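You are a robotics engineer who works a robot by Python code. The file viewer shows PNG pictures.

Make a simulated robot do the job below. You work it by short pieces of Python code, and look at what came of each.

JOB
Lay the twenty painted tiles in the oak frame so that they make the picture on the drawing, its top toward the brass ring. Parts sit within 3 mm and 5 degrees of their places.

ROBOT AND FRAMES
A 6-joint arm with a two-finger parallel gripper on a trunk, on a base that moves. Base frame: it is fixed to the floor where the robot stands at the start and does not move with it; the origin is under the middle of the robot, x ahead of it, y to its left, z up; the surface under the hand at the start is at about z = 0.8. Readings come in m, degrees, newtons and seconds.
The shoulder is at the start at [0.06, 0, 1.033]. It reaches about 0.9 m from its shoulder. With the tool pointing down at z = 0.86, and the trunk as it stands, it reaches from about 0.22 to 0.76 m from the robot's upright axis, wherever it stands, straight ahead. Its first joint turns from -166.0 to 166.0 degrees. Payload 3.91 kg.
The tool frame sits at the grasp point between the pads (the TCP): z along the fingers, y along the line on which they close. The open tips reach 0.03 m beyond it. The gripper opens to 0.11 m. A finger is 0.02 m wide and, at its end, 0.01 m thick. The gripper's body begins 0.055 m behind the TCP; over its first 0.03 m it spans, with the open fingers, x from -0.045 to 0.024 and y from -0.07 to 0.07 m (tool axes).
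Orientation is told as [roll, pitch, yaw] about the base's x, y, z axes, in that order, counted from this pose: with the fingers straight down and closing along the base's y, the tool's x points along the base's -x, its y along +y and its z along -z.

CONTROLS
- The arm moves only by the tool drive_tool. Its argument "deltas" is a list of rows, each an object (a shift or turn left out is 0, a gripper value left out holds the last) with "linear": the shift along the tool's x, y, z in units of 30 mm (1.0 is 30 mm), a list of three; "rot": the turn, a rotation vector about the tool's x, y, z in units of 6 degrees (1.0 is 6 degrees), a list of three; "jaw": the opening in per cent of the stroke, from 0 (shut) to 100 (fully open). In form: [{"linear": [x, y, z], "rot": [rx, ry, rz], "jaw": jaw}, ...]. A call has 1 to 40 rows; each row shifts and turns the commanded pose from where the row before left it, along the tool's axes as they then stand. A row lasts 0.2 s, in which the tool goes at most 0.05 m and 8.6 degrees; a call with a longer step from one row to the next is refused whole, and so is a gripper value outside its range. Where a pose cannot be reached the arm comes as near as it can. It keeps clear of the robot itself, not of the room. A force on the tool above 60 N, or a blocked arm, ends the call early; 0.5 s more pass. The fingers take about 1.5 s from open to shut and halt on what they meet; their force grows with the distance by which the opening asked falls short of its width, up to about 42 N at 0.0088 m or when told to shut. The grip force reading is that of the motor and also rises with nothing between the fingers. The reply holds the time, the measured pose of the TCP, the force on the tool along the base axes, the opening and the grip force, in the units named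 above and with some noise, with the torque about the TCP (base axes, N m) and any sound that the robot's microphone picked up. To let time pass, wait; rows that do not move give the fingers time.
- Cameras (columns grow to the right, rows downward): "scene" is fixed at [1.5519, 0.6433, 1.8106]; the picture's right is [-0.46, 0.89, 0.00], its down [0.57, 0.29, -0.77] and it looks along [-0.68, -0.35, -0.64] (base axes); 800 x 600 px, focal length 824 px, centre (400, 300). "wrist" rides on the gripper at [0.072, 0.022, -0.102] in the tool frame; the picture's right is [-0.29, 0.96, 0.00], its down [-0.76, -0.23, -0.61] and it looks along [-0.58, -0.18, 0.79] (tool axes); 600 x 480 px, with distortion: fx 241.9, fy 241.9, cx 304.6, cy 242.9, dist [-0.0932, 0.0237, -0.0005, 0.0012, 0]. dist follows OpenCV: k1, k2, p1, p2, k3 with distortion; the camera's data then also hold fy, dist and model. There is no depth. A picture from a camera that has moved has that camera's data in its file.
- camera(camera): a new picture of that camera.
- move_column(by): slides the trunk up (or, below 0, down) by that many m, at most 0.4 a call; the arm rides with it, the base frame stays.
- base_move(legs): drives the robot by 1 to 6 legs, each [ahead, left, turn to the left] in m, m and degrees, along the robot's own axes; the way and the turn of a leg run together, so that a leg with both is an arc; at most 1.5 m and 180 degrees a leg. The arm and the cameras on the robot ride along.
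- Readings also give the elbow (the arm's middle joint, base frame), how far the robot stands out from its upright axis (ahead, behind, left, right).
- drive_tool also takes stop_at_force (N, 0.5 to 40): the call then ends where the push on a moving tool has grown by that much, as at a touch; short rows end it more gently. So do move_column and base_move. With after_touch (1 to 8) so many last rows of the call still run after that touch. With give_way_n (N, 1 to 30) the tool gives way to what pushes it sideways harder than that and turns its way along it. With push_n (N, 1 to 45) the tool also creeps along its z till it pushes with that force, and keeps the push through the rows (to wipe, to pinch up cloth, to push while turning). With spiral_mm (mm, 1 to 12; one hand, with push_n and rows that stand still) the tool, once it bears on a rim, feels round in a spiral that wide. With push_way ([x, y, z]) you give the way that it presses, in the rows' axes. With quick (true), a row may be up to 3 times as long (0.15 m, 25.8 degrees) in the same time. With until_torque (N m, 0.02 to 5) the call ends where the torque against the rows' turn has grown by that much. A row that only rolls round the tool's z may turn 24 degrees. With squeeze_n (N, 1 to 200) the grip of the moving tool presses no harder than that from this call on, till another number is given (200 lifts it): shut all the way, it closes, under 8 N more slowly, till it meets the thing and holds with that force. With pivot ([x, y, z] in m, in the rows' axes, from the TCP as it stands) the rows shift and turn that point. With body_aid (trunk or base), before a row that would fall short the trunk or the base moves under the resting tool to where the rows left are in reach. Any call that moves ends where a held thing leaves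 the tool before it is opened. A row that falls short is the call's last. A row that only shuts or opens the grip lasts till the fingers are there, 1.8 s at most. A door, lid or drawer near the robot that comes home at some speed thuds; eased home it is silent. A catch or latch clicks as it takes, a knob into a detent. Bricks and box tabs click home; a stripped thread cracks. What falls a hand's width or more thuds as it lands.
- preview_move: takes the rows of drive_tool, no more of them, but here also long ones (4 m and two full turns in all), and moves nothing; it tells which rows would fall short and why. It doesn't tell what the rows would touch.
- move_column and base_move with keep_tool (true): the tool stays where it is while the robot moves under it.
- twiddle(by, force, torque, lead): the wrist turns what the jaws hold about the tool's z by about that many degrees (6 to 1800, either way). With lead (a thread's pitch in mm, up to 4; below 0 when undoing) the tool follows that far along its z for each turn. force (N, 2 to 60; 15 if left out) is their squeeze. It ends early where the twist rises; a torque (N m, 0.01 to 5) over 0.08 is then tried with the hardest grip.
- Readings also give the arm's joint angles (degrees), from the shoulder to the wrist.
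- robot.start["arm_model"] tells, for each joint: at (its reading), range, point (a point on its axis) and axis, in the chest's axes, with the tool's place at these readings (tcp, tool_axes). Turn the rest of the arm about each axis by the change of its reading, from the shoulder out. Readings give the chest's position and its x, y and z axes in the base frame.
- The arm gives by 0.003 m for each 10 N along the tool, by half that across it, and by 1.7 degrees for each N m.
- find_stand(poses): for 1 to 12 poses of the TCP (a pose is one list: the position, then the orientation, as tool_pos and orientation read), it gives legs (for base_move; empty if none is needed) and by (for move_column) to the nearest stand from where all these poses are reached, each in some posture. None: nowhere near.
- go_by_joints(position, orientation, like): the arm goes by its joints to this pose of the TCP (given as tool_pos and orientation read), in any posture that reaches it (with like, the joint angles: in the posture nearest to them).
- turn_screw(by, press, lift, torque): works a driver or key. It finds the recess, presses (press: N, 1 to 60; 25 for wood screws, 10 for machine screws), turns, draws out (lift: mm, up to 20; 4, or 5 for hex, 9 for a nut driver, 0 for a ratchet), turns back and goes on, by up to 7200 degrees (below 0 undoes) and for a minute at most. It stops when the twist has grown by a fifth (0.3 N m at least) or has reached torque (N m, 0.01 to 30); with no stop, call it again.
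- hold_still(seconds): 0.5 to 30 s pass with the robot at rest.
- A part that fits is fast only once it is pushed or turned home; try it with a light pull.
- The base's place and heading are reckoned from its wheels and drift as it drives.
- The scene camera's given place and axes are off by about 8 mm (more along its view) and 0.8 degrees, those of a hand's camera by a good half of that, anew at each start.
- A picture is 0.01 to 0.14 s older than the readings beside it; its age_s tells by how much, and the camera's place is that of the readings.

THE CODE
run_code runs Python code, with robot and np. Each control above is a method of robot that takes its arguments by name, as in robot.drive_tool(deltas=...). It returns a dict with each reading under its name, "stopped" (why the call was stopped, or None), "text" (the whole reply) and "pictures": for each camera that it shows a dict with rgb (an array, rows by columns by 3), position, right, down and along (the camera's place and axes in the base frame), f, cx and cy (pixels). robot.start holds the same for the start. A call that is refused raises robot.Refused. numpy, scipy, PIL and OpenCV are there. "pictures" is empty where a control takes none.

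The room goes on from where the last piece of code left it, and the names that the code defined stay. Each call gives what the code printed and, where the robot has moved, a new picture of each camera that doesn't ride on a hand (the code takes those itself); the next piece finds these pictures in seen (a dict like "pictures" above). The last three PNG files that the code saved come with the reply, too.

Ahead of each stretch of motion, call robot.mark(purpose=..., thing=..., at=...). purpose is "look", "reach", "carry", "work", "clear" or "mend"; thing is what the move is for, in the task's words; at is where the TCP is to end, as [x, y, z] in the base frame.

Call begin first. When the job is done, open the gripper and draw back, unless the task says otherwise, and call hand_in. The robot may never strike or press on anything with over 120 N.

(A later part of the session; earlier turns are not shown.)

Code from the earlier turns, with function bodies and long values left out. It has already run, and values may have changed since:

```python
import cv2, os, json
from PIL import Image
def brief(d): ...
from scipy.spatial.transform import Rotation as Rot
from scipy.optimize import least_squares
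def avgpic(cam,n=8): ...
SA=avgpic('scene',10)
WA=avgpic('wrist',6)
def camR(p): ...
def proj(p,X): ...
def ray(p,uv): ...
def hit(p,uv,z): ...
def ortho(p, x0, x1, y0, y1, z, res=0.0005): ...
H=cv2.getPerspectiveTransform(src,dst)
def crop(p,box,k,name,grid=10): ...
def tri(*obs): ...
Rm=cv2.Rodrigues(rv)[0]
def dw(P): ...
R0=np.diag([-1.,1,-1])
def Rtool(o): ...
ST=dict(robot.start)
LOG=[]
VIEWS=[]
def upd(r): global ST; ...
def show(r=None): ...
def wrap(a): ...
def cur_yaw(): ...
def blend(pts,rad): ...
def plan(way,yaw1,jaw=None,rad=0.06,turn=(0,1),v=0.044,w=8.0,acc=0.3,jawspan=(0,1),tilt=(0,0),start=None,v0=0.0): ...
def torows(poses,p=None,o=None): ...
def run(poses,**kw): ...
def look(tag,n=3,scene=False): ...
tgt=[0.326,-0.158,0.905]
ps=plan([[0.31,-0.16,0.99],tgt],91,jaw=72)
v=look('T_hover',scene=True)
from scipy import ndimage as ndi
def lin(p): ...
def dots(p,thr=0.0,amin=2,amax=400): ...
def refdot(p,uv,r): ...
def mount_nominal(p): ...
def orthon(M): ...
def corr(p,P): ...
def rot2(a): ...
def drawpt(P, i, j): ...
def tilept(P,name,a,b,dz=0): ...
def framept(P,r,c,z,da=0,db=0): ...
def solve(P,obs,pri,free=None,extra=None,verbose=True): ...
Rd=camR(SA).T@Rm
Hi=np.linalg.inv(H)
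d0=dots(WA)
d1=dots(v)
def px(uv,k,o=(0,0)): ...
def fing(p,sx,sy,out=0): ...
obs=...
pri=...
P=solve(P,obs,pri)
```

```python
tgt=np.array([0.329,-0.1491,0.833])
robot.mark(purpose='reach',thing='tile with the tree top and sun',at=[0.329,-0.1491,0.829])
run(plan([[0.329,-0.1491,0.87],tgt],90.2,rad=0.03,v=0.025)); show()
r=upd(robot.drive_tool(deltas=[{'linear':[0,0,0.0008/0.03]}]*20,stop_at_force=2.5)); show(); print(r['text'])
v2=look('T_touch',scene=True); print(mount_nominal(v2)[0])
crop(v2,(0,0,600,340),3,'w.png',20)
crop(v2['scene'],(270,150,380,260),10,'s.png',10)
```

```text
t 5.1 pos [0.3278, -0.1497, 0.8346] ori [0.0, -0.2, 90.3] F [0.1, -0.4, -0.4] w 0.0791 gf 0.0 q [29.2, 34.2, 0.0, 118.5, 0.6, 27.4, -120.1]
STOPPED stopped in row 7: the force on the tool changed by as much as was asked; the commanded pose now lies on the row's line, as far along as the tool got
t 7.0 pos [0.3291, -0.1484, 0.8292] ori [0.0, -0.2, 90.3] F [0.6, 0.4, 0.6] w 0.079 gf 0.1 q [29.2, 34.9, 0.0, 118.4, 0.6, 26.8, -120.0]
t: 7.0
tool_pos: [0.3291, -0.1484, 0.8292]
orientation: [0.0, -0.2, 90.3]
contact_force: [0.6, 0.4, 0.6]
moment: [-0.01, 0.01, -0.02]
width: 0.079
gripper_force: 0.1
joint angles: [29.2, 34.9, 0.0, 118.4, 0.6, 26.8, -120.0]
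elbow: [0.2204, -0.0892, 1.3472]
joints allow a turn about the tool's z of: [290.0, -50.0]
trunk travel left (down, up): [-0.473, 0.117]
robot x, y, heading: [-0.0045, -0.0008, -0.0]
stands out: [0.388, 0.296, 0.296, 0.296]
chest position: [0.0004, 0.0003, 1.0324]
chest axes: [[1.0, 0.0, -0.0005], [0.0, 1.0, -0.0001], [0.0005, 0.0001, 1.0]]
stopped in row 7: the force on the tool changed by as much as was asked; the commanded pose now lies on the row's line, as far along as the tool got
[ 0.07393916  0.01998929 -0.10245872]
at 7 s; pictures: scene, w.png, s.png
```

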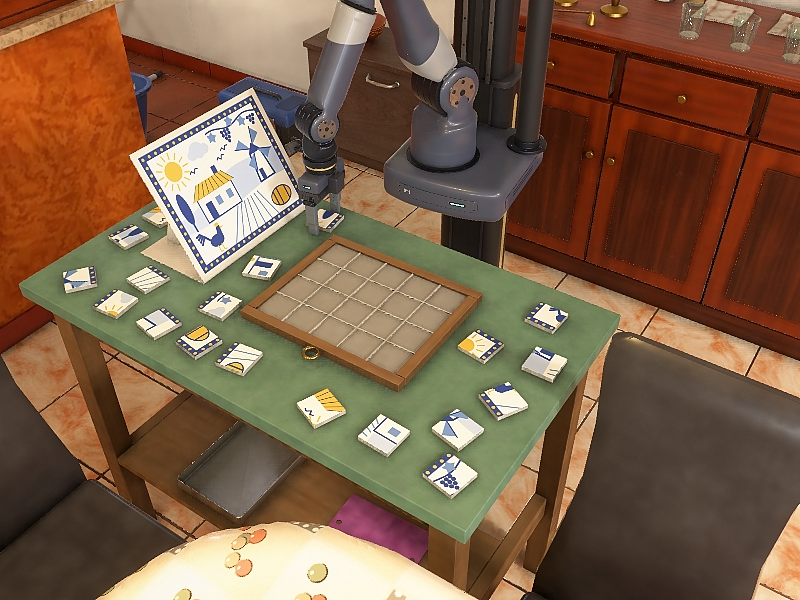

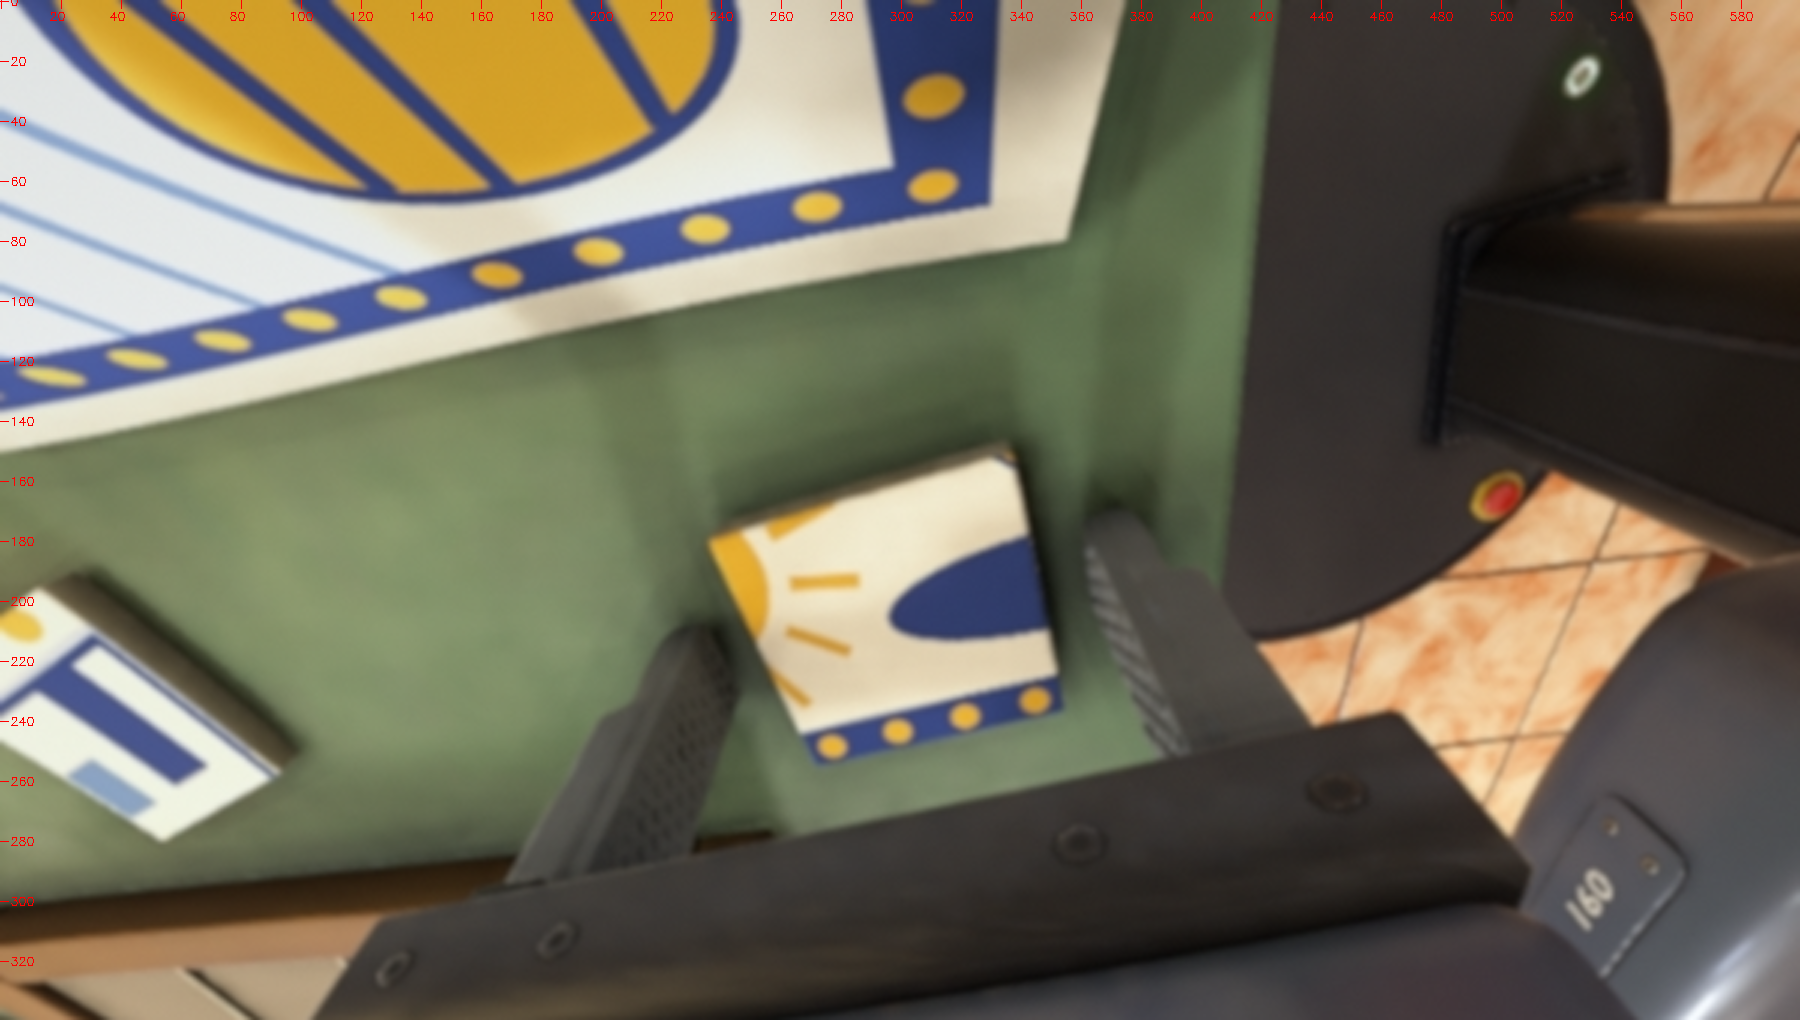

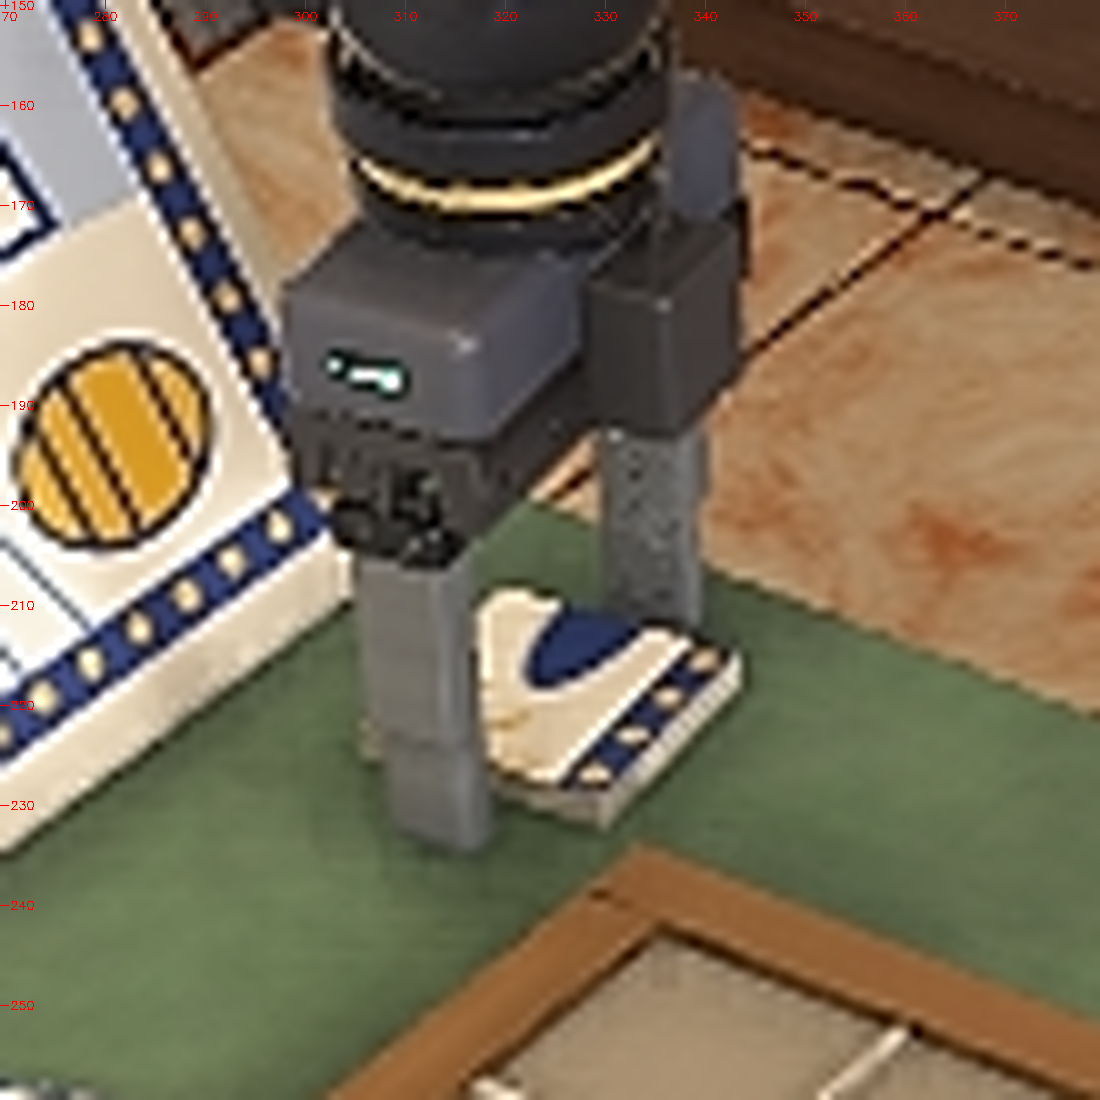

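```python
for _ in range(5):
    p=robot.camera(camera='wrist')['pictures']['wrist']; print(p['position'],p['right'],p['along'],p['age_s'])
MR=orthon(mount_nominal(WA)[1]); MP=np.array([0.072,0.022,-0.1025])
def toolpose(p):
    R=orthon(camR(p)).T@MR; t=np.array(p['position'])-R@MP
    return t,Rot.from_matrix(R@R0).as_euler('xyz',degrees=True)
for p in VIEWS: print(p['tag'],toolpose(p),p['tool_pos'],p['ori'])
print(robot.start['pictures']['wrist']['position'],robot.start['arm_model']['tcp'],robot.start['chest position'])
```

```text
[ 0.3095 -0.2228  0.9314] [-0.9585  0.2853  0.0002] [ 0.1741  0.5853 -0.7919] 0.035
[ 0.3095 -0.2228  0.9314] [-0.9585  0.2853  0.0002] [ 0.1741  0.5853 -0.7919] 0.035
[ 0.3095 -0.2228  0.9314] [-0.9585  0.2853  0.0002] [ 0.1741  0.5853 -0.7919] 0.035
[ 0.3095 -0.2228  0.9314] [-0.9585  0.2853  0.0002] [ 0.1741  0.5853 -0.7919] 0.035
[ 0.3095 -0.2228  0.9314] [-0.9585  0.2853  0.0002] [ 0.1741  0.5853 -0.7919] 0.035
start (array([ 0.2694, -0.2122,  1.0548]), array([0., 0., 0.])) [ 0.2694 -0.2124  1.0543] [0. 0. 0.]
T_hover (array([ 0.32513364, -0.15751247,  0.90476826]), array([ 0.29263272,  0.09617745, 90.98867108])) [ 0.3258 -0.1577  0.9048] [ 0.3  0.  91.1]
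T_touch (array([ 0.33122854, -0.15042822,  0.82910412]), array([-0.0442646 , -0.14861331, 90.27780328])) [ 0.3291 -0.1484  0.8292] [ 0.  -0.2 90.3]
[ 0.1974 -0.1902  1.1573] [0.2692, -0.2126, 0.022] [-0.0001, 0.0003, 1.0324]
at 7 s; pictures: none, as the robot has not moved
```

```python
AM=robot.start['arm_model']
def fk(q,chest=None,axes=None,pts=False):
    R=np.eye(3); t=np.zeros(3); out=[]
    for i in range(7):
        ax=np.array(AM['axis'][i]); c=np.array(AM['point'][i]); out.append(R@c+t)
        if np.linalg.norm(ax)<0.5: continue
        Ri=Rot.from_rotvec(ax/np.linalg.norm(ax)*np.radians(q[i]-AM['at'][i])).as_matrix()
        t=t+R@(c-Ri@c); R=R@Ri
    C=np.array(axes if axes is not None else ST['chest axes']).T; c=np.array(chest if chest is not None else ST['chest position'])
    if pts: return np.array(out)@C.T+c
    return C@(R@AM['tcp']+t)+c, Rot.from_matrix(orthon(C@R@np.array(AM['tool_axes']).T)@R0).as_euler('xyz',degrees=True)
for r in LOG: print(fk(r['joint angles'],r['chest position'],r['chest axes']),r['tool_pos'],r['orientation'])
obs=[o for o in obs if np.abs(proj(corr(o[0],P),o[1](P))-o[2]).max()<1.8 or o[3]>1]
o2=[]
for i,uv in zip(range(19,9,-1),[(933,186),(817,207),(705,229),(598,251),(497,275),(401,298),(310,320),(223,340),(136,359),(52,377)]):
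    o2.append((v2,lambda P,i=i:drawpt(P,i,15),refdot(v2,px(uv,3),6),0.4))
o2.append((v2,lambda P:drawpt(P,19,14),refdot(v2,px((934,96),3),7),0.4))
for n,a in enumerate([(832,746),(898,731),(965,716),(1035,700)]):
    o2.append((v2,lambda P,n=n:tilept(P,'T',(3-2*n)*P['Td'][0],P['Td'][1]),refdot(v2,px(a,3),4),0.2))
for (a,b),u1 in [((1,-1),(708,543)),((-1,-1),(1014,451)),((-1,1),(1064,711)),((1,1),(815,766))]:
    o2.append((v2,lambda P,a=a,b=b:tilept(P,'T',a,b),px(u1,3),0.6))
for (a,b),u1 in [((-1,-1),(42,588)),((-1,1),(283,773)),((1,1),(163,842))]:
    o2.append((v2,lambda P,a=a,b=b:tilept(P,'S',a,b),px(u1,3),0.8))
def pnp(p,o2,P):
    q=corr(p,P); X=np.array([o[1](P) for o in o2]); U=np.array([o[2] for o in o2])
    def f(x):
        qq=dict(q); qq['position']=q['position']+x[:3]; qq['right'],qq['down'],qq['along']=camR(q)@Rot.from_rotvec(np.radians(x[3:])).as_matrix().T
        return (proj(qq,X)-U).ravel()
    r=least_squares(f,np.zeros(6),x_scale='jac'); return r.x,np.sqrt(np.mean(r.fun**2))
print(pnp(v2,o2,P))
P2=solve(P,obs+o2,pri)
```

```text
(array([ 0.32592642, -0.15757548,  0.90483804]), array([ 0.25793901,  0.0098074 , 90.95174042])) [0.3258, -0.1577, 0.9048] [0.3, 0.0, 91.1]
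(array([ 0.32855024, -0.14875924,  0.8330217 ]), array([-0.02699497, -0.29398011, 90.3703056 ])) [0.3278, -0.1497, 0.8346] [0.0, -0.2, 90.3]
(array([ 0.32913618, -0.14898563,  0.82946628]), array([-0.0179531 , -0.28348288, 90.26744666])) [0.3291, -0.1484, 0.8292] [0.0, -0.2, 90.3]
(array([-0.00273034,  0.00078665, -0.00009487, -0.05695076, -0.13682971,  0.00006274]), np.float64(0.37629473283345377))
rms 1.3297085678292946
sc [-0.0207  0.0263  0.0164 -0.5439 -0.6909 -2.4169] +- [0.0072 0.0032 0.0025 0.095  0.2217 0.1838]
wc [ 0.0083  0.0036 -0.0046  0.0432  1.2984 -0.072 ] +- [0.0003 0.0005 0.0008 0.0434 0.1456 0.2031]
dr [ 0.5774 -0.3816  1.0358 -0.2104 -2.6302  1.558 ] +- [0.001  0.0014 0.0011 0.0055 0.0028 0.0039]
dp [0.0154 0.0067] +- [0.     0.0001]
T [ 0.3283 -0.1518 -1.1309] +- [0.0002 0.0003 0.2944]
S [ 0.5247 -0.1845  9.0143] +- [0.0005 0.0011 0.4398]
ts [0.0583] +- [0.0002]
zt [0.8101] +- [0.0008]
fr [ 0.5495  0.0519 -8.6892] +- [0.0015 0.0014 0.4067]
pitch [0.0624] +- [0.0003]
zr [0.817] +- [0.0013]
zrim [0.82] +- [0.01]
fw [0.0096] +- [0.0004]
Td [0.2662 0.8295] +- [0.0019 0.0076]
at 7 s; pictures: none, as the robot has not moved
```

```python
def estpose(r,p=None):
    t,o=fk(r['joint angles'],r['chest position'],r['chest axes'])
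    ts=[t,np.array(r['tool_pos'])]; Rs=[Rtool(o),Rtool(r['orientation'])]; w=[4,1]; wr=[2,1]
    if p is not None:
        t2,o2_=toolpose(p); ts.append(t2); Rs.append(Rtool(o2_)); w.append(1); wr.append(1)
    t=np.average(ts,0,w); R=orthon(np.average(Rs,0,wr))
    return t,R
def setview(p,r):
    p['raw']={k:p[k] for k in('position','right','down','along')} if 'raw' not in p else p['raw']
    p['t'],p['R']=estpose(r,p['raw']); p['position']=p['t']+p['R']@MP; p['right'],p['down'],p['along']=MR@p['R'].T
    p['tool_pos']=p['t']; p['ori']=Rot.from_matrix(p['R']@R0).as_euler('xyz',degrees=True)
setview(WA,robot.start); setview(v,LOG[0]); setview(v2,LOG[2])
def look(tag,n=3,scene=False):
    p=avgpic('wrist',n); p['tag']=tag; p['width']=ST['width']; p['base']=list(ST['robot x, y, heading']); p['q']=list(ST['joint angles']); setview(p,ST)
    if scene: p['scene']=avgpic('scene',4)
    VIEWS.append(p); return p
def corr(p,P):
    q=dict(p); Rc=orthon(camR(p)); pos=np.array(p['position'])
    e=P['wc'] if 'dist' in p else P['sc']
    pos=pos+Rc.T@e[:3]; Rn=Rot.from_rotvec(np.radians(e[3:6])).as_matrix()@Rc
    k='e_'+p.get('tag','')
    if k in P:
        dR=Rot.from_rotvec(np.radians(P[k][3:])).as_matrix(); pos=p['t']+dR@(pos-p['t'])+P[k][:3]; Rn=Rn@dR.T
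    q['position']=pos; q['right'],q['down'],q['along']=Rn
    if 'dist' not in p: q['cx']=p['cx']-0.5; q['cy']=p['cy']-0.5
    return q
ESG=np.array([.0004,.0004,.0004,.07,.07,.07])
for p in VIEWS: P['e_'+p['tag']]=np.zeros(6); pri['e_'+p['tag']]=(0,ESG)
o3=[(v2,lambda P:tilept(P,'S',-1,1)*[1,1,0]+[0,0,P['z0'][0]],px((301,752),3),1.0),(v2,lambda P:tilept(P,'S',-1,-1)*[1,1,0]+[0,0,P['z0'][0]],px((82,574),3),1.0),
    (v,lambda P:tilept(P,'S',-1,1)*[1,1,0]+[0,0,P['z0'][0]],px((593,840),4),1.0),
    (SA,lambda P:tilept(P,'T',1,1)*[1,1,0]+[0,0,P['z0'][0]],px((603,829),10,(270,150)),0.5),
    (SA,lambda P:tilept(P,'T',-1,1)*[1,1,0]+[0,0,P['z0'][0]],px((742,688),10,(270,150)),0.5)]
P['z0']=np.array([0.7995]); pri['z0']=(0.7995,0.002)
P=solve(P,obs+o2+o3,pri)
for p,fn,uv,sg in obs[-6:]+o3: print((proj(corr(p,P),fn(P))-uv).round(1))
```

```text
rms 0.4983157234731539
sc [-0.001   0.0096  0.0137  0.0435 -0.3229 -0.52  ] +- [0.0056 0.0038 0.0045 0.1113 0.1708 0.1867]
wc [ 0.0026  0.0032  0.0002 -0.0083 -0.3807  0.6238] +- [0.0005 0.0005 0.0007 0.1206 0.1521 0.1819]
dr [ 0.5857 -0.3771  1.0261 -0.1745 -2.6601  1.5346] +- [0.0012 0.0012 0.001  0.0049 0.0032 0.0034]
dp [0.0154 0.0068] +- [0.     0.0001]
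T [ 0.3293 -0.1486  0.1065] +- [0.0004 0.0004 0.2607]
S [ 0.5246 -0.1765 10.3285] +- [0.0008 0.001  0.3631]
ts [0.0582] +- [0.0002]
zt [0.8054] +- [0.001]
fr [ 0.5407  0.058  -6.634 ] +- [0.0016 0.0014 0.3592]
pitch [0.0625] +- [0.0003]
zr [0.812] +- [0.0014]
zrim [0.82] +- [0.01]
fw [0.0093] +- [0.0004]
Td [0.2667 0.8383] +- [0.0011 0.0068]
e_start [ 0.0001  0.     -0.0001  0.0555 -0.0177 -0.0013] +- [0.0003 0.0003 0.0004 0.0731 0.067  0.0611]
e_T_hover [0.     0.0002 0.     0.0299 0.0024 0.002 ] +- [0.0003 0.0003 0.0003 0.064  0.0616 0.051 ]
e_T_touch [ 0.     -0.0003  0.     -0.0527 -0.0601  0.0105] +- [0.0003 0.0003 0.0003 0.0676 0.0665 0.0506]
z0 [0.7969] +- [0.0011]
[ 1.7 -0.6]
[0.7 0.3]
[-1.5  0.2]
[-0.2 -0.5]
[0.4 0.2]
[-0.5  1.5]
[1.  0.5]
[-0.9 -1.1]
[0.8 1. ]
[0. 0.]
[-0.2 -0.1]
at 7 s; pictures: none, as the robot has not moved
```

```python
def here():
    t,R=estpose(ST); return t,Rot.from_matrix(R@R0).as_euler('xyz',degrees=True)
def plan(way,yaw1,jaw=None,rad=0.06,turn=(0,1),v=0.044,w=8.0,acc=0.3,jawspan=(0,1),tilt=(0,0),start=None,v0=0.0):
    if start is None:
        p0,o0=here(); y0=cur_yaw(); y0+=wrap(o0[2]-y0); rp0=o0[:2]
    else: p0,y0,rp0=start
    Pp=blend([p0]+list(way),rad); s=np.r_[0,np.cumsum(np.linalg.norm(np.diff(Pp,axis=0),axis=1))]
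    L=max(s[-1],1e-6); u=np.linspace(0,1,400); Pp=np.stack([np.interp(u*L,s,Pp[:,k]) for k in range(3)],1)
    a=np.clip((u-turn[0])/(turn[1]-turn[0]),0,1); Y=y0+(yaw1-y0)*a
    RP=rp0+(np.array(tilt)-rp0)*a[:,None]
    m=np.r_[0,np.cumsum(np.maximum(np.linalg.norm(np.diff(Pp,axis=0),axis=1)/v,np.abs(np.diff(Y))/w))]; M=m[-1]
    n=1
    while True:
        k=np.arange(n); sp=np.minimum(1,np.minimum(v0+(k+0.7)*acc,(n-k-0.3)*acc))
        if sp.sum()>=M: break
        n+=1
    mm=np.cumsum(sp)/sp.sum()*M; uu=np.interp(mm,m,u); out=[]
    for x in uu:
        p=np.array([np.interp(x,u,Pp[:,k]) for k in range(3)]); o=[np.interp(x,u,RP[:,0]),np.interp(x,u,RP[:,1]),np.interp(x,u,Y)]
        out.append((p,o,None if jaw is None or x<jawspan[0] else jaw))
    return out
def torows(poses,p=None,o=None):
    if p is None: p,o=here()
    R=Rtool(o); rows=[]
    for q,o,j in poses:
        R1=Rtool(o); l=R.T@(q-p)/0.03; rv=Rot.from_matrix(R.T@R1).as_rotvec(degrees=True)/6; row={}
        if np.abs(l).max()>1e-7: row['linear']=l.tolist()
        if np.abs(rv).max()>1e-7: row['rot']=rv.tolist()
        if j is not None: row['jaw']=float(j)
        rows.append(row or {'linear':[0,0,0]}); p=q; R=R1
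    return rows
def show(r=None):
    r=r or ST; t,o=here()
    print('t',r['t'],'pos',t.round(4),'ori',o.round(2),'F',r['contact_force'],'w',r['width'],'gf',r['gripper_force'],'q',r['joint angles'])
g=np.array([0.3293,-0.1486,0.834])
robot.mark(purpose='reach',thing='tile with the tree top and sun',at=g.tolist())
run([(g,[0,0,90.1],None),(g,[0,0,90.1],49)]); show()
v3=look('T_grip')
c=framept(P,1.5,0.5,0.872); print(c)
if 0.054<ST['width']<0.061:
    robot.mark(purpose='carry',thing='tile with the tree top and sun',at=[c[0],c[1],0.843])
    run(plan([[g[0],g[1],0.895],[c[0],c[1],0.895],c],83.5,rad=[0.04,0.05],turn=(0.15,0.9))); show()
    v4=look('T_over',scene=True)
    crop(v4,(0,0,600,340),3,'w2.png',20)
crop(v3,(180,120,440,300),5,'w.png',20)
```

```text
t 7.8 pos [ 0.3287 -0.149   0.8345] ori [-0.34  0.22 89.79] F [0.0, 0.3, 0.1] w 0.0574 gf 14.3 q [29.0, 33.8, 0.0, 118.8, -0.1, 27.0, -118.7]
[0.58614582 0.17852507 0.872     ]
t 11.6 pos [0.5849 0.1783 0.8705] ori [ 0.19  0.01 83.73] F [-0.2, 0.5, -1.2] w 0.0572 gf 14.7 q [-18.7, 54.3, 0.0, 65.7, 0.1, 60.1, -65.1]
at 12 s; pictures: scene, w2.png, w.png
```

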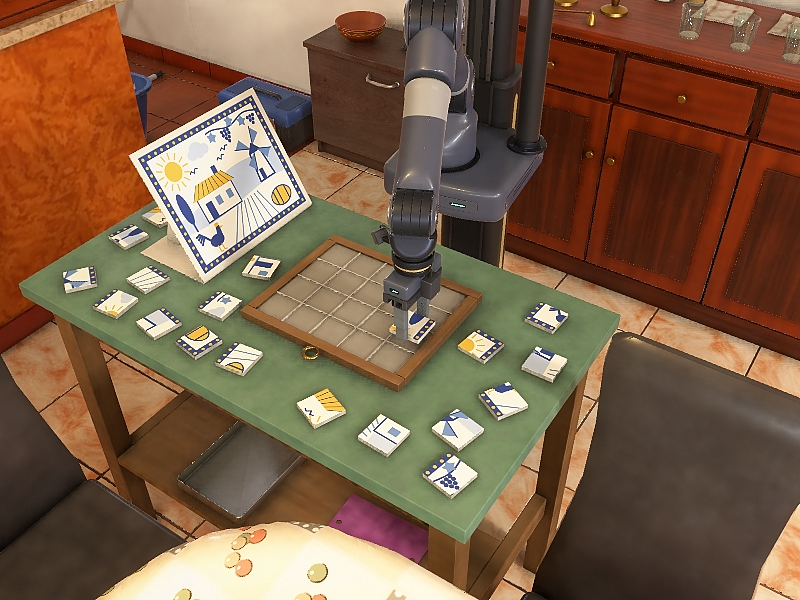

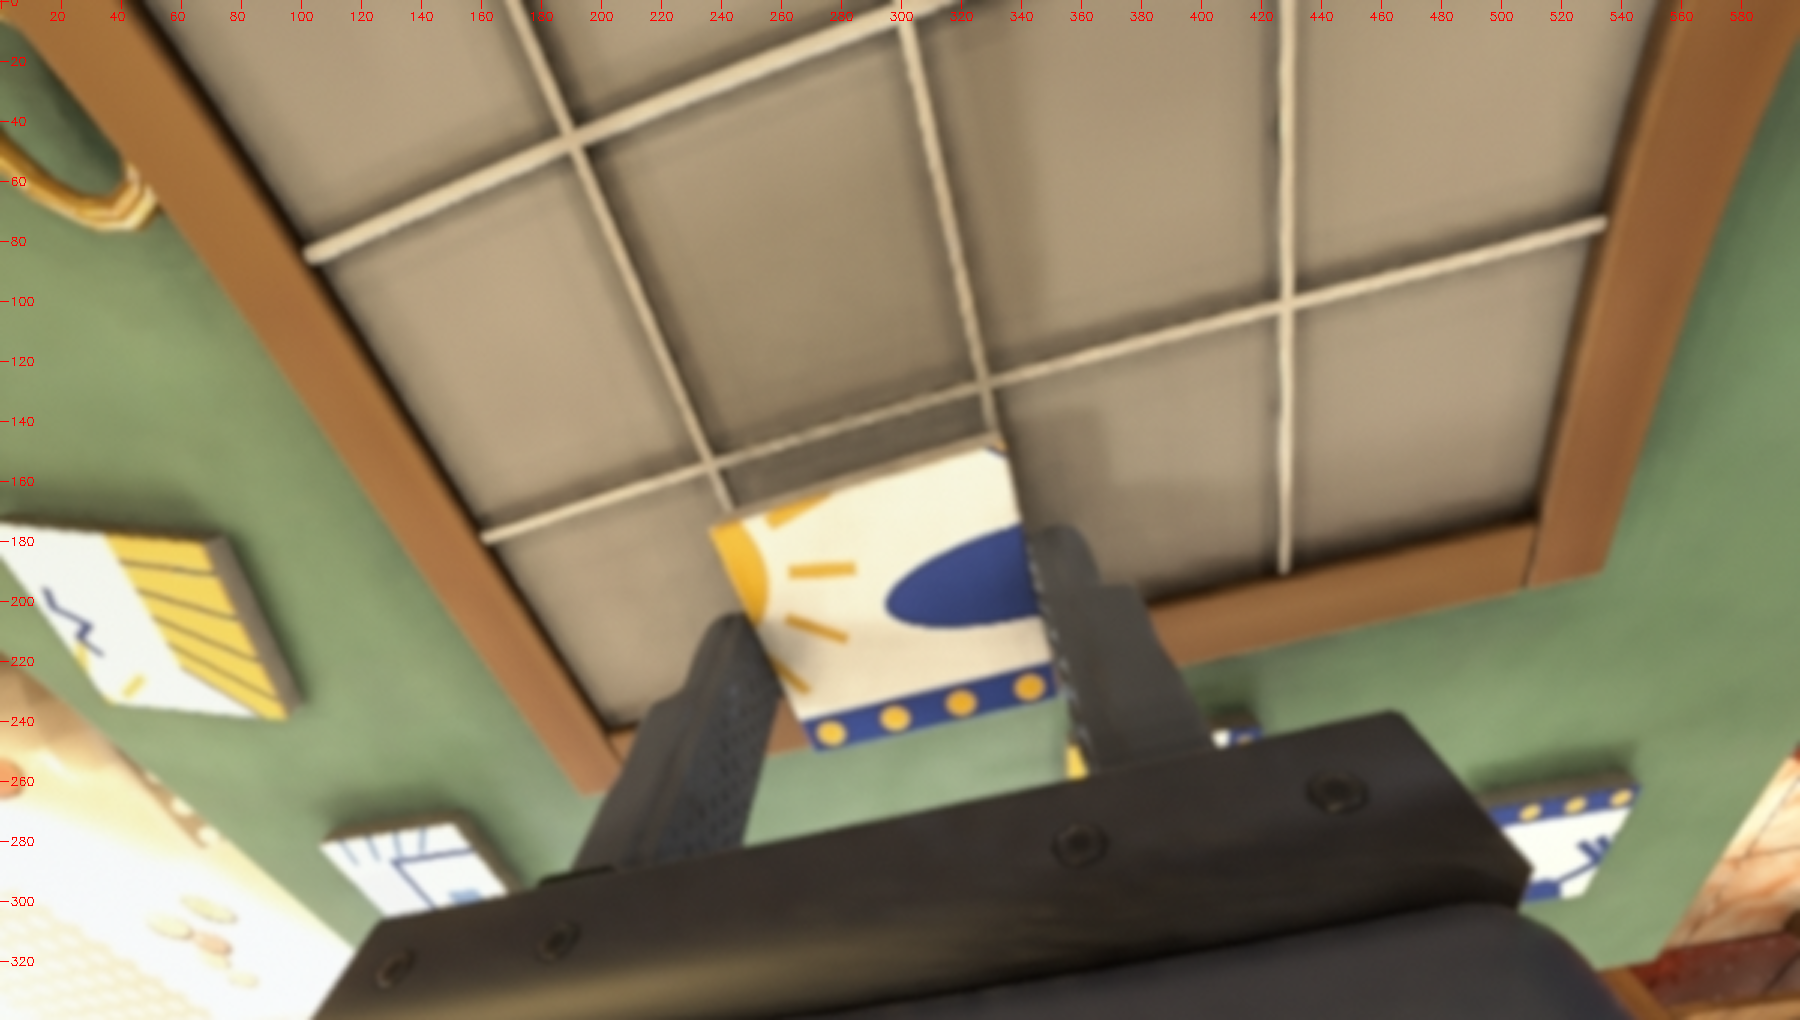

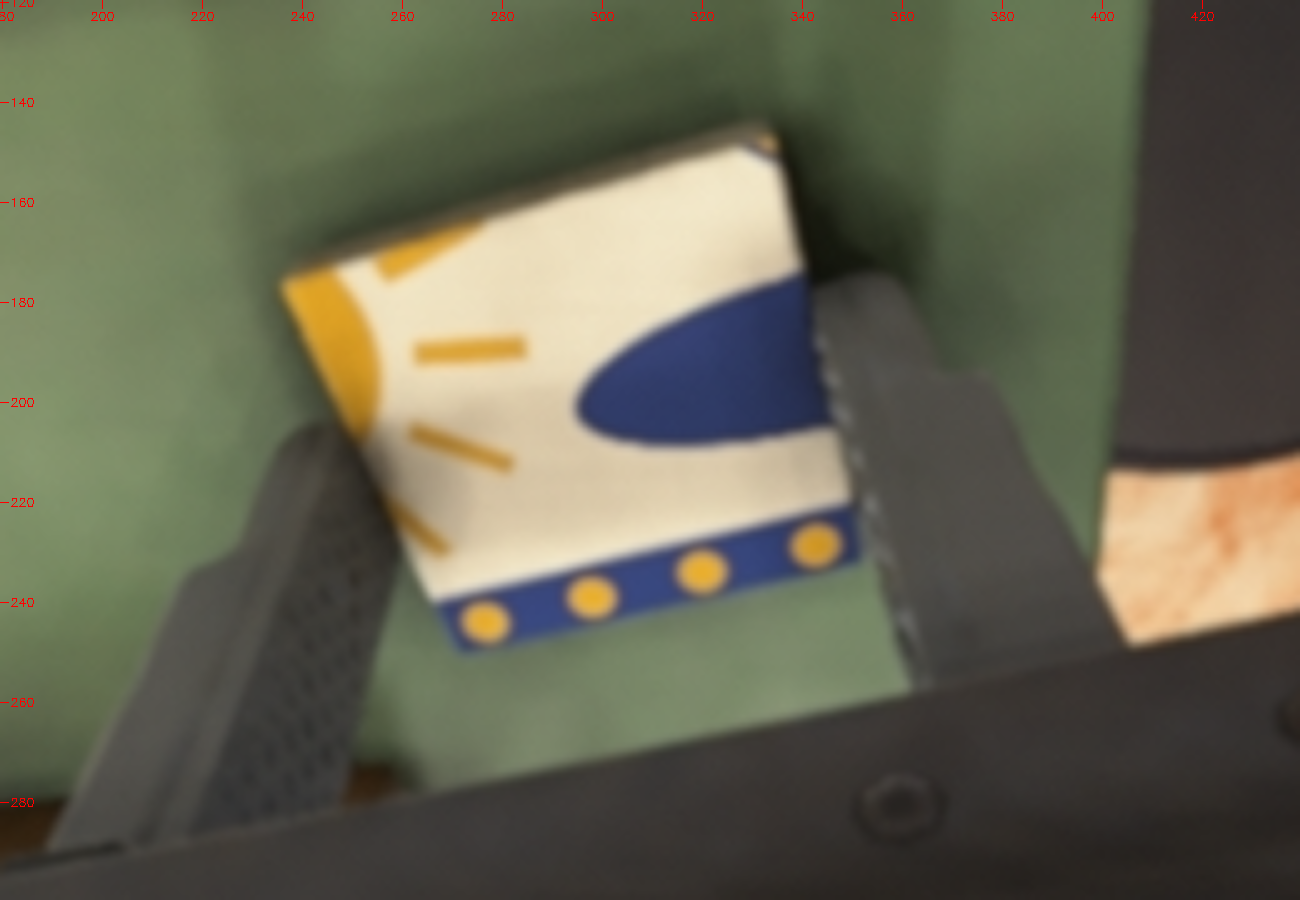

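```python
def gmask(p,P,held=None,dil=2):
    m=np.zeros((480,600),np.uint8); q=corr(p,P); w=p['width']/2
    cv2.fillPoly(m,[np.int32([(120,303),(465,233),(513,288),(535,322),(600,390),(600,480),(0,480),(40,420)])],1)
    k='e_'+p['tag']; qq=corr(dict(p,tag=''),P)
    for sy in(-1,1):
        for (y1,z0,z1) in[(0.011,0.005,0.031),(0.017,-0.056,0.011)]:
            X=np.array([[x,sy*(w+y),z] for x in(-.0105,.0105) for y in(0,y1) for z in(z0,z1)])@p['R'].T+p['t']
            cv2.fillConvexPoly(m,cv2.convexHull(np.round(proj(qq,X)).astype(np.int32)),1)
    if held is not None:
        X=np.array([[held[0]+a*.030,held[1]+b*.030,z] for a in(-1,1) for b in(-1,1) for z in(0.024,0.036)])@p['R'].T+p['t']
        cv2.fillConvexPoly(m,cv2.convexHull(np.round(proj(qq,X)).astype(np.int32)),1)
    if dil: m=cv2.dilate(m,np.ones((2*dil+1,2*dil+1),np.uint8))
    m[:3]=1;m[-3:]=1;m[:,:3]=1;m[:,-3:]=1
    return m
def prof(p,uv,n,s,tang=(-1.5,0,1.5)):
    t=np.stack([-n[:,1],n[:,0]],1); im=p['rgb'].astype(np.float32); acc=0
    for k in tang:
        g=(uv[:,None]+n[:,None]*s[None,:,None]+k*t[:,None]).astype(np.float32)
        acc=acc+cv2.remap(im,g[...,0],g[...,1],cv2.INTER_CUBIC,borderMode=cv2.BORDER_REPLICATE)
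    return acc/len(tang)
def search(p,q,X,D,kind,rng,mask=None,thr=None,sig=1.2):
    """X points, D line directions -> indices, found pixels, normals (pointing left of D seen from above)"""
    uv=proj(q,X); t=proj(q,X+D*0.001)-uv; t/=np.linalg.norm(t,axis=1)[:,None]; n=np.stack([t[:,1],-t[:,0]],1)
    Hh,Ww=p['rgb'].shape[:2]; ok=((X-q['position'])@q['along']>0.03)&(np.linalg.norm(((X-q['position'])@camR(q).T)[:,:2],axis=1)<1.7*((X-q['position'])@q['along']))
    ok&=(uv[:,0]>4)&(uv[:,0]<Ww-5)&(uv[:,1]>4)&(uv[:,1]<Hh-5)
    if mask is not None:
        for k in(-2,0,2):
            g=np.clip(np.round(uv+k*n).astype(int),0,[Ww-1,Hh-1]); ok&=mask[g[:,1],g[:,0]]==0
    idx=np.where(ok)[0]
    if len(idx)==0: return idx,np.zeros((0,2)),np.zeros((0,2))
    s=np.arange(-rng-7,rng+7.01,0.1); pr=prof(p,uv[idx],n[idx],s)
    if kind=='ridge': sc=-ndi.gaussian_filter1d(pr.mean(2),sig*10,axis=1,order=2,truncate=5)*100*sig**2; th=3
    elif kind=='edge': sc=np.linalg.norm(ndi.gaussian_filter1d(pr,5,axis=1,order=1)*10,axis=2); th=8
    elif kind=='up': sc=ndi.gaussian_filter1d(pr.mean(2),5,axis=1,order=1)*10; th=5
    elif kind=='down': sc=-ndi.gaussian_filter1d(pr.mean(2),5,axis=1,order=1)*10; th=5
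    else: sc=ndi.gaussian_filter1d(kind(pr),5,axis=1,order=1)*10; th=3
    w=np.abs(s)<=rng; sc=sc[:,w]; ss=s[w]; k=sc.argmax(1); good=(k>0)&(k<len(ss)-1)&(sc.max(1)>(thr or th))
    return idx[good],(uv[idx]+n[idx]*ss[k][:,None])[good],n[idx][good]
def frameX(P,ab,z):
    x,y,yaw=P['fr']; q=ab@rot2(yaw).T
    return np.c_[q+[x,y],np.full(len(q),z)]
def ribs():
    A=[];D=[]
    for r in(1,2,3):
        for c in range(5):
            for f in(.15,.3,.5,.7,.85): A.append((2-r,2.5-c-f)); D.append((0,1))
    for c in(1,2,3,4):
        for r in range(4):
            for f in(.15,.3,.5,.7,.85): A.append((2-r-f,2.5-c)); D.append((1,0))
    return np.array(A),np.array(D,float)
RA,RD=ribs()
def rimpts():
    A=[];O=[];D=[]
    for sg in(-1,1):
        for f in np.arange(-2.4,2.41,0.2): A.append((2*sg,f)); O.append((sg,0)); D.append((0,-sg))
        for f in np.arange(-1.9,1.91,0.2): A.append((f,2.5*sg)); O.append((0,sg)); D.append((sg,0))
    return np.array(A),np.array(O,float),np.array(D,float)
MA,MO,MD=rimpts()
def d3(P,D): return np.c_[D@rot2(P['fr'][2]).T,np.zeros(len(D))]
def solve(P,obs,pri,free=None,extra=None,verbose=True):
    keys=free or list(P); sizes=[len(P[k]) for k in keys]
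    def unpack(x):
        Q=dict(P); i=0
        for k,n in zip(keys,sizes): Q[k]=x[i:i+n]; i+=n
        return Q
    def res(x):
        Q=unpack(x); cache={}; out=[]
        for o in obs:
            p,fn,uv,sg=o[:4]
            if id(p) not in cache: cache[id(p)]=corr(p,Q)
            e=proj(cache[id(p)],fn(Q))-uv
            if len(o)>4: e=(e*o[4]).sum(1)
            out.append((e/sg).ravel())
        for k,(m,sg) in pri.items():
            if k in keys: out.append((Q[k]-m)/sg)
        if extra: out.append(extra(Q))
        return np.concatenate(out)
    x0=np.concatenate([np.array(P[k],float) for k in keys])
    r=least_squares(res,x0,loss='cauchy',f_scale=2,x_scale='jac',max_nfev=40)
    Q=unpack(r.x); sd=unpack(np.sqrt(np.diag(np.linalg.pinv(r.jac.T@r.jac))))
    if verbose:
        print('rms',np.sqrt(np.mean(r.fun**2)).round(2),'med',np.median(np.abs(r.fun)).round(2),len(r.fun))
        for k in keys:
            if verbose==2 or not k.startswith('e_'): print(k,np.round(Q[k],4),'+-',np.round(sd[k],4))
    return Q
wood=lambda pr:(pr[...,1]-pr[...,0])/(pr[...,1]+pr[...,0]+10)*200
def frameobs(p,P,rng,held=None,rib_ok=None,rim=True):
    q=corr(p,P); isw='dist' in p; m=gmask(p,P,held) if isw else None; out=[]
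    A,D=(RA,RD) if rib_ok is None else (RA[rib_ok],RD[rib_ok])
    if len(A):
        i,uv,n=search(p,q,frameX(P,A*P['pitch'],P['zr'][0]),d3(P,D),'ridge',rng,m,sig=1.8 if isw else 0.8)
        if len(i): out.append((p,lambda P,a=A[i]:frameX(P,a*P['pitch'],P['zr'][0]),uv,0.5,n))
    if rim:
        # outer top edges where they are the outline, inner top edges where the inner wall shows
        X=frameX(P,MA*P['pitch']+MO*P['rw'][1],P['zrim'][0]); face=((q['position']-X)*d3(P,MO)).sum(1)
        s=np.where(face<-0.004)[0]; i,uv,n=search(p,q,X[s],d3(P,MD[s]),wood,rng,m); i=s[i]
        if len(i): out.append((p,lambda P,i=i:frameX(P,MA[i]*P['pitch']+MO[i]*P['rw'][1],P['zrim'][0]),uv,0.7,n))
    return out
def overlay(p,P,ob,name,box=(0,0,600,340),k=3):
    im=crop(p,box,k,name,20); q=corr(p,P)
    for o in ob:
        if o[0] is not p: continue
        for a,b in zip(np.atleast_2d(o[2]),np.atleast_2d(proj(q,o[1](P)))):
            cv2.circle(im,tuple(int(x) for x in (a-box[:2]+0.5)*k),2,(255,0,0),-1); cv2.circle(im,tuple(int(x) for x in (b-box[:2]+0.5)*k),1,(0,255,255),-1)
    Image.fromarray(im).save(name)
for p in(v3,v4): P['e_'+p['tag']]=np.zeros(6); pri['e_'+p['tag']]=(0,ESG)
P['rw']=np.array([0.001,0.021]); P['zrim']=np.array([0.818]); pri['rw']=(np.array([0.001,0.021]),0.005)
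base_obs=[o for o in obs+o2+o3 if o[1].__code__.co_names[:1]!=('framept',)]
for rng in(5,2.5):
    fo=frameobs(v4,P,rng+2,(0,0))+frameobs(SA,P,rng/2)+frameobs(WA,P,rng/2)+frameobs(v,P,rng)
    P=solve(P,base_obs+fo,pri,verbose=2 if rng<3 else 0)
overlay(v4,P,fo,'a.png'); overlay(SA,P,fo,'b.png',(230,220,500,400),6); overlay(v,P,fo,'c.png')
```

```text
rms 0.52 med 0.25 728
sc [-0.0029  0.0058  0.0249  0.0724 -0.3231 -0.6248] +- [0.0025 0.0022 0.0024 0.0738 0.0838 0.0647]
wc [ 0.0034  0.0031 -0.0007  0.1427 -0.1863  0.6614] +- [0.0004 0.0005 0.0007 0.089  0.0649 0.074 ]
dr [ 0.583  -0.3765  1.0271 -0.177  -2.66    1.5356] +- [0.0007 0.0007 0.0008 0.0019 0.0018 0.0022]
dp [0.0153 0.0067] +- [0.     0.0001]
T [ 0.3289 -0.1495  0.0889] +- [0.0004 0.0004 0.1737]
S [ 0.5233 -0.1773 10.2482] +- [0.0006 0.0005 0.3155]
ts [0.0578] +- [0.0002]
zt [0.8074] +- [0.0008]
fr [ 0.5419  0.0568 -7.0304] +- [0.0005 0.0005 0.0808]
pitch [0.0614] +- [0.0001]
zr [0.8166] +- [0.0008]
zrim [0.8152] +- [0.0011]
fw [0.0094] +- [0.0004]
Td [0.2666 0.8385] +- [0.0012 0.0071]
e_start [ 0.0001  0.0001 -0.0008  0.027  -0.0096  0.0033] +- [0.0004 0.0004 0.0005 0.0641 0.0637 0.0519]
e_T_hover [-0.0001  0.     -0.0003  0.0343  0.0304  0.0121] +- [0.0003 0.0003 0.0004 0.066  0.0608 0.0474]
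e_T_touch [ 0.0001 -0.0004  0.0003 -0.069  -0.0312  0.0271] +- [0.0003 0.0003 0.0004 0.0812 0.0637 0.0497]
z0 [0.7989] +- [0.0009]
e_T_grip [ 0. -0. -0. -0.  0. -0.] +- [0.0004 0.0004 0.0004 0.07   0.07   0.07  ]
e_T_over [ 0.0001  0.0002  0.0009  0.0096 -0.0324 -0.0358] +- [0.0004 0.0004 0.0005 0.0663 0.061  0.0592]
rw [0.001  0.0212] +- [0.005  0.0007]
at 12 s; pictures: a.png, b.png, c.png
```

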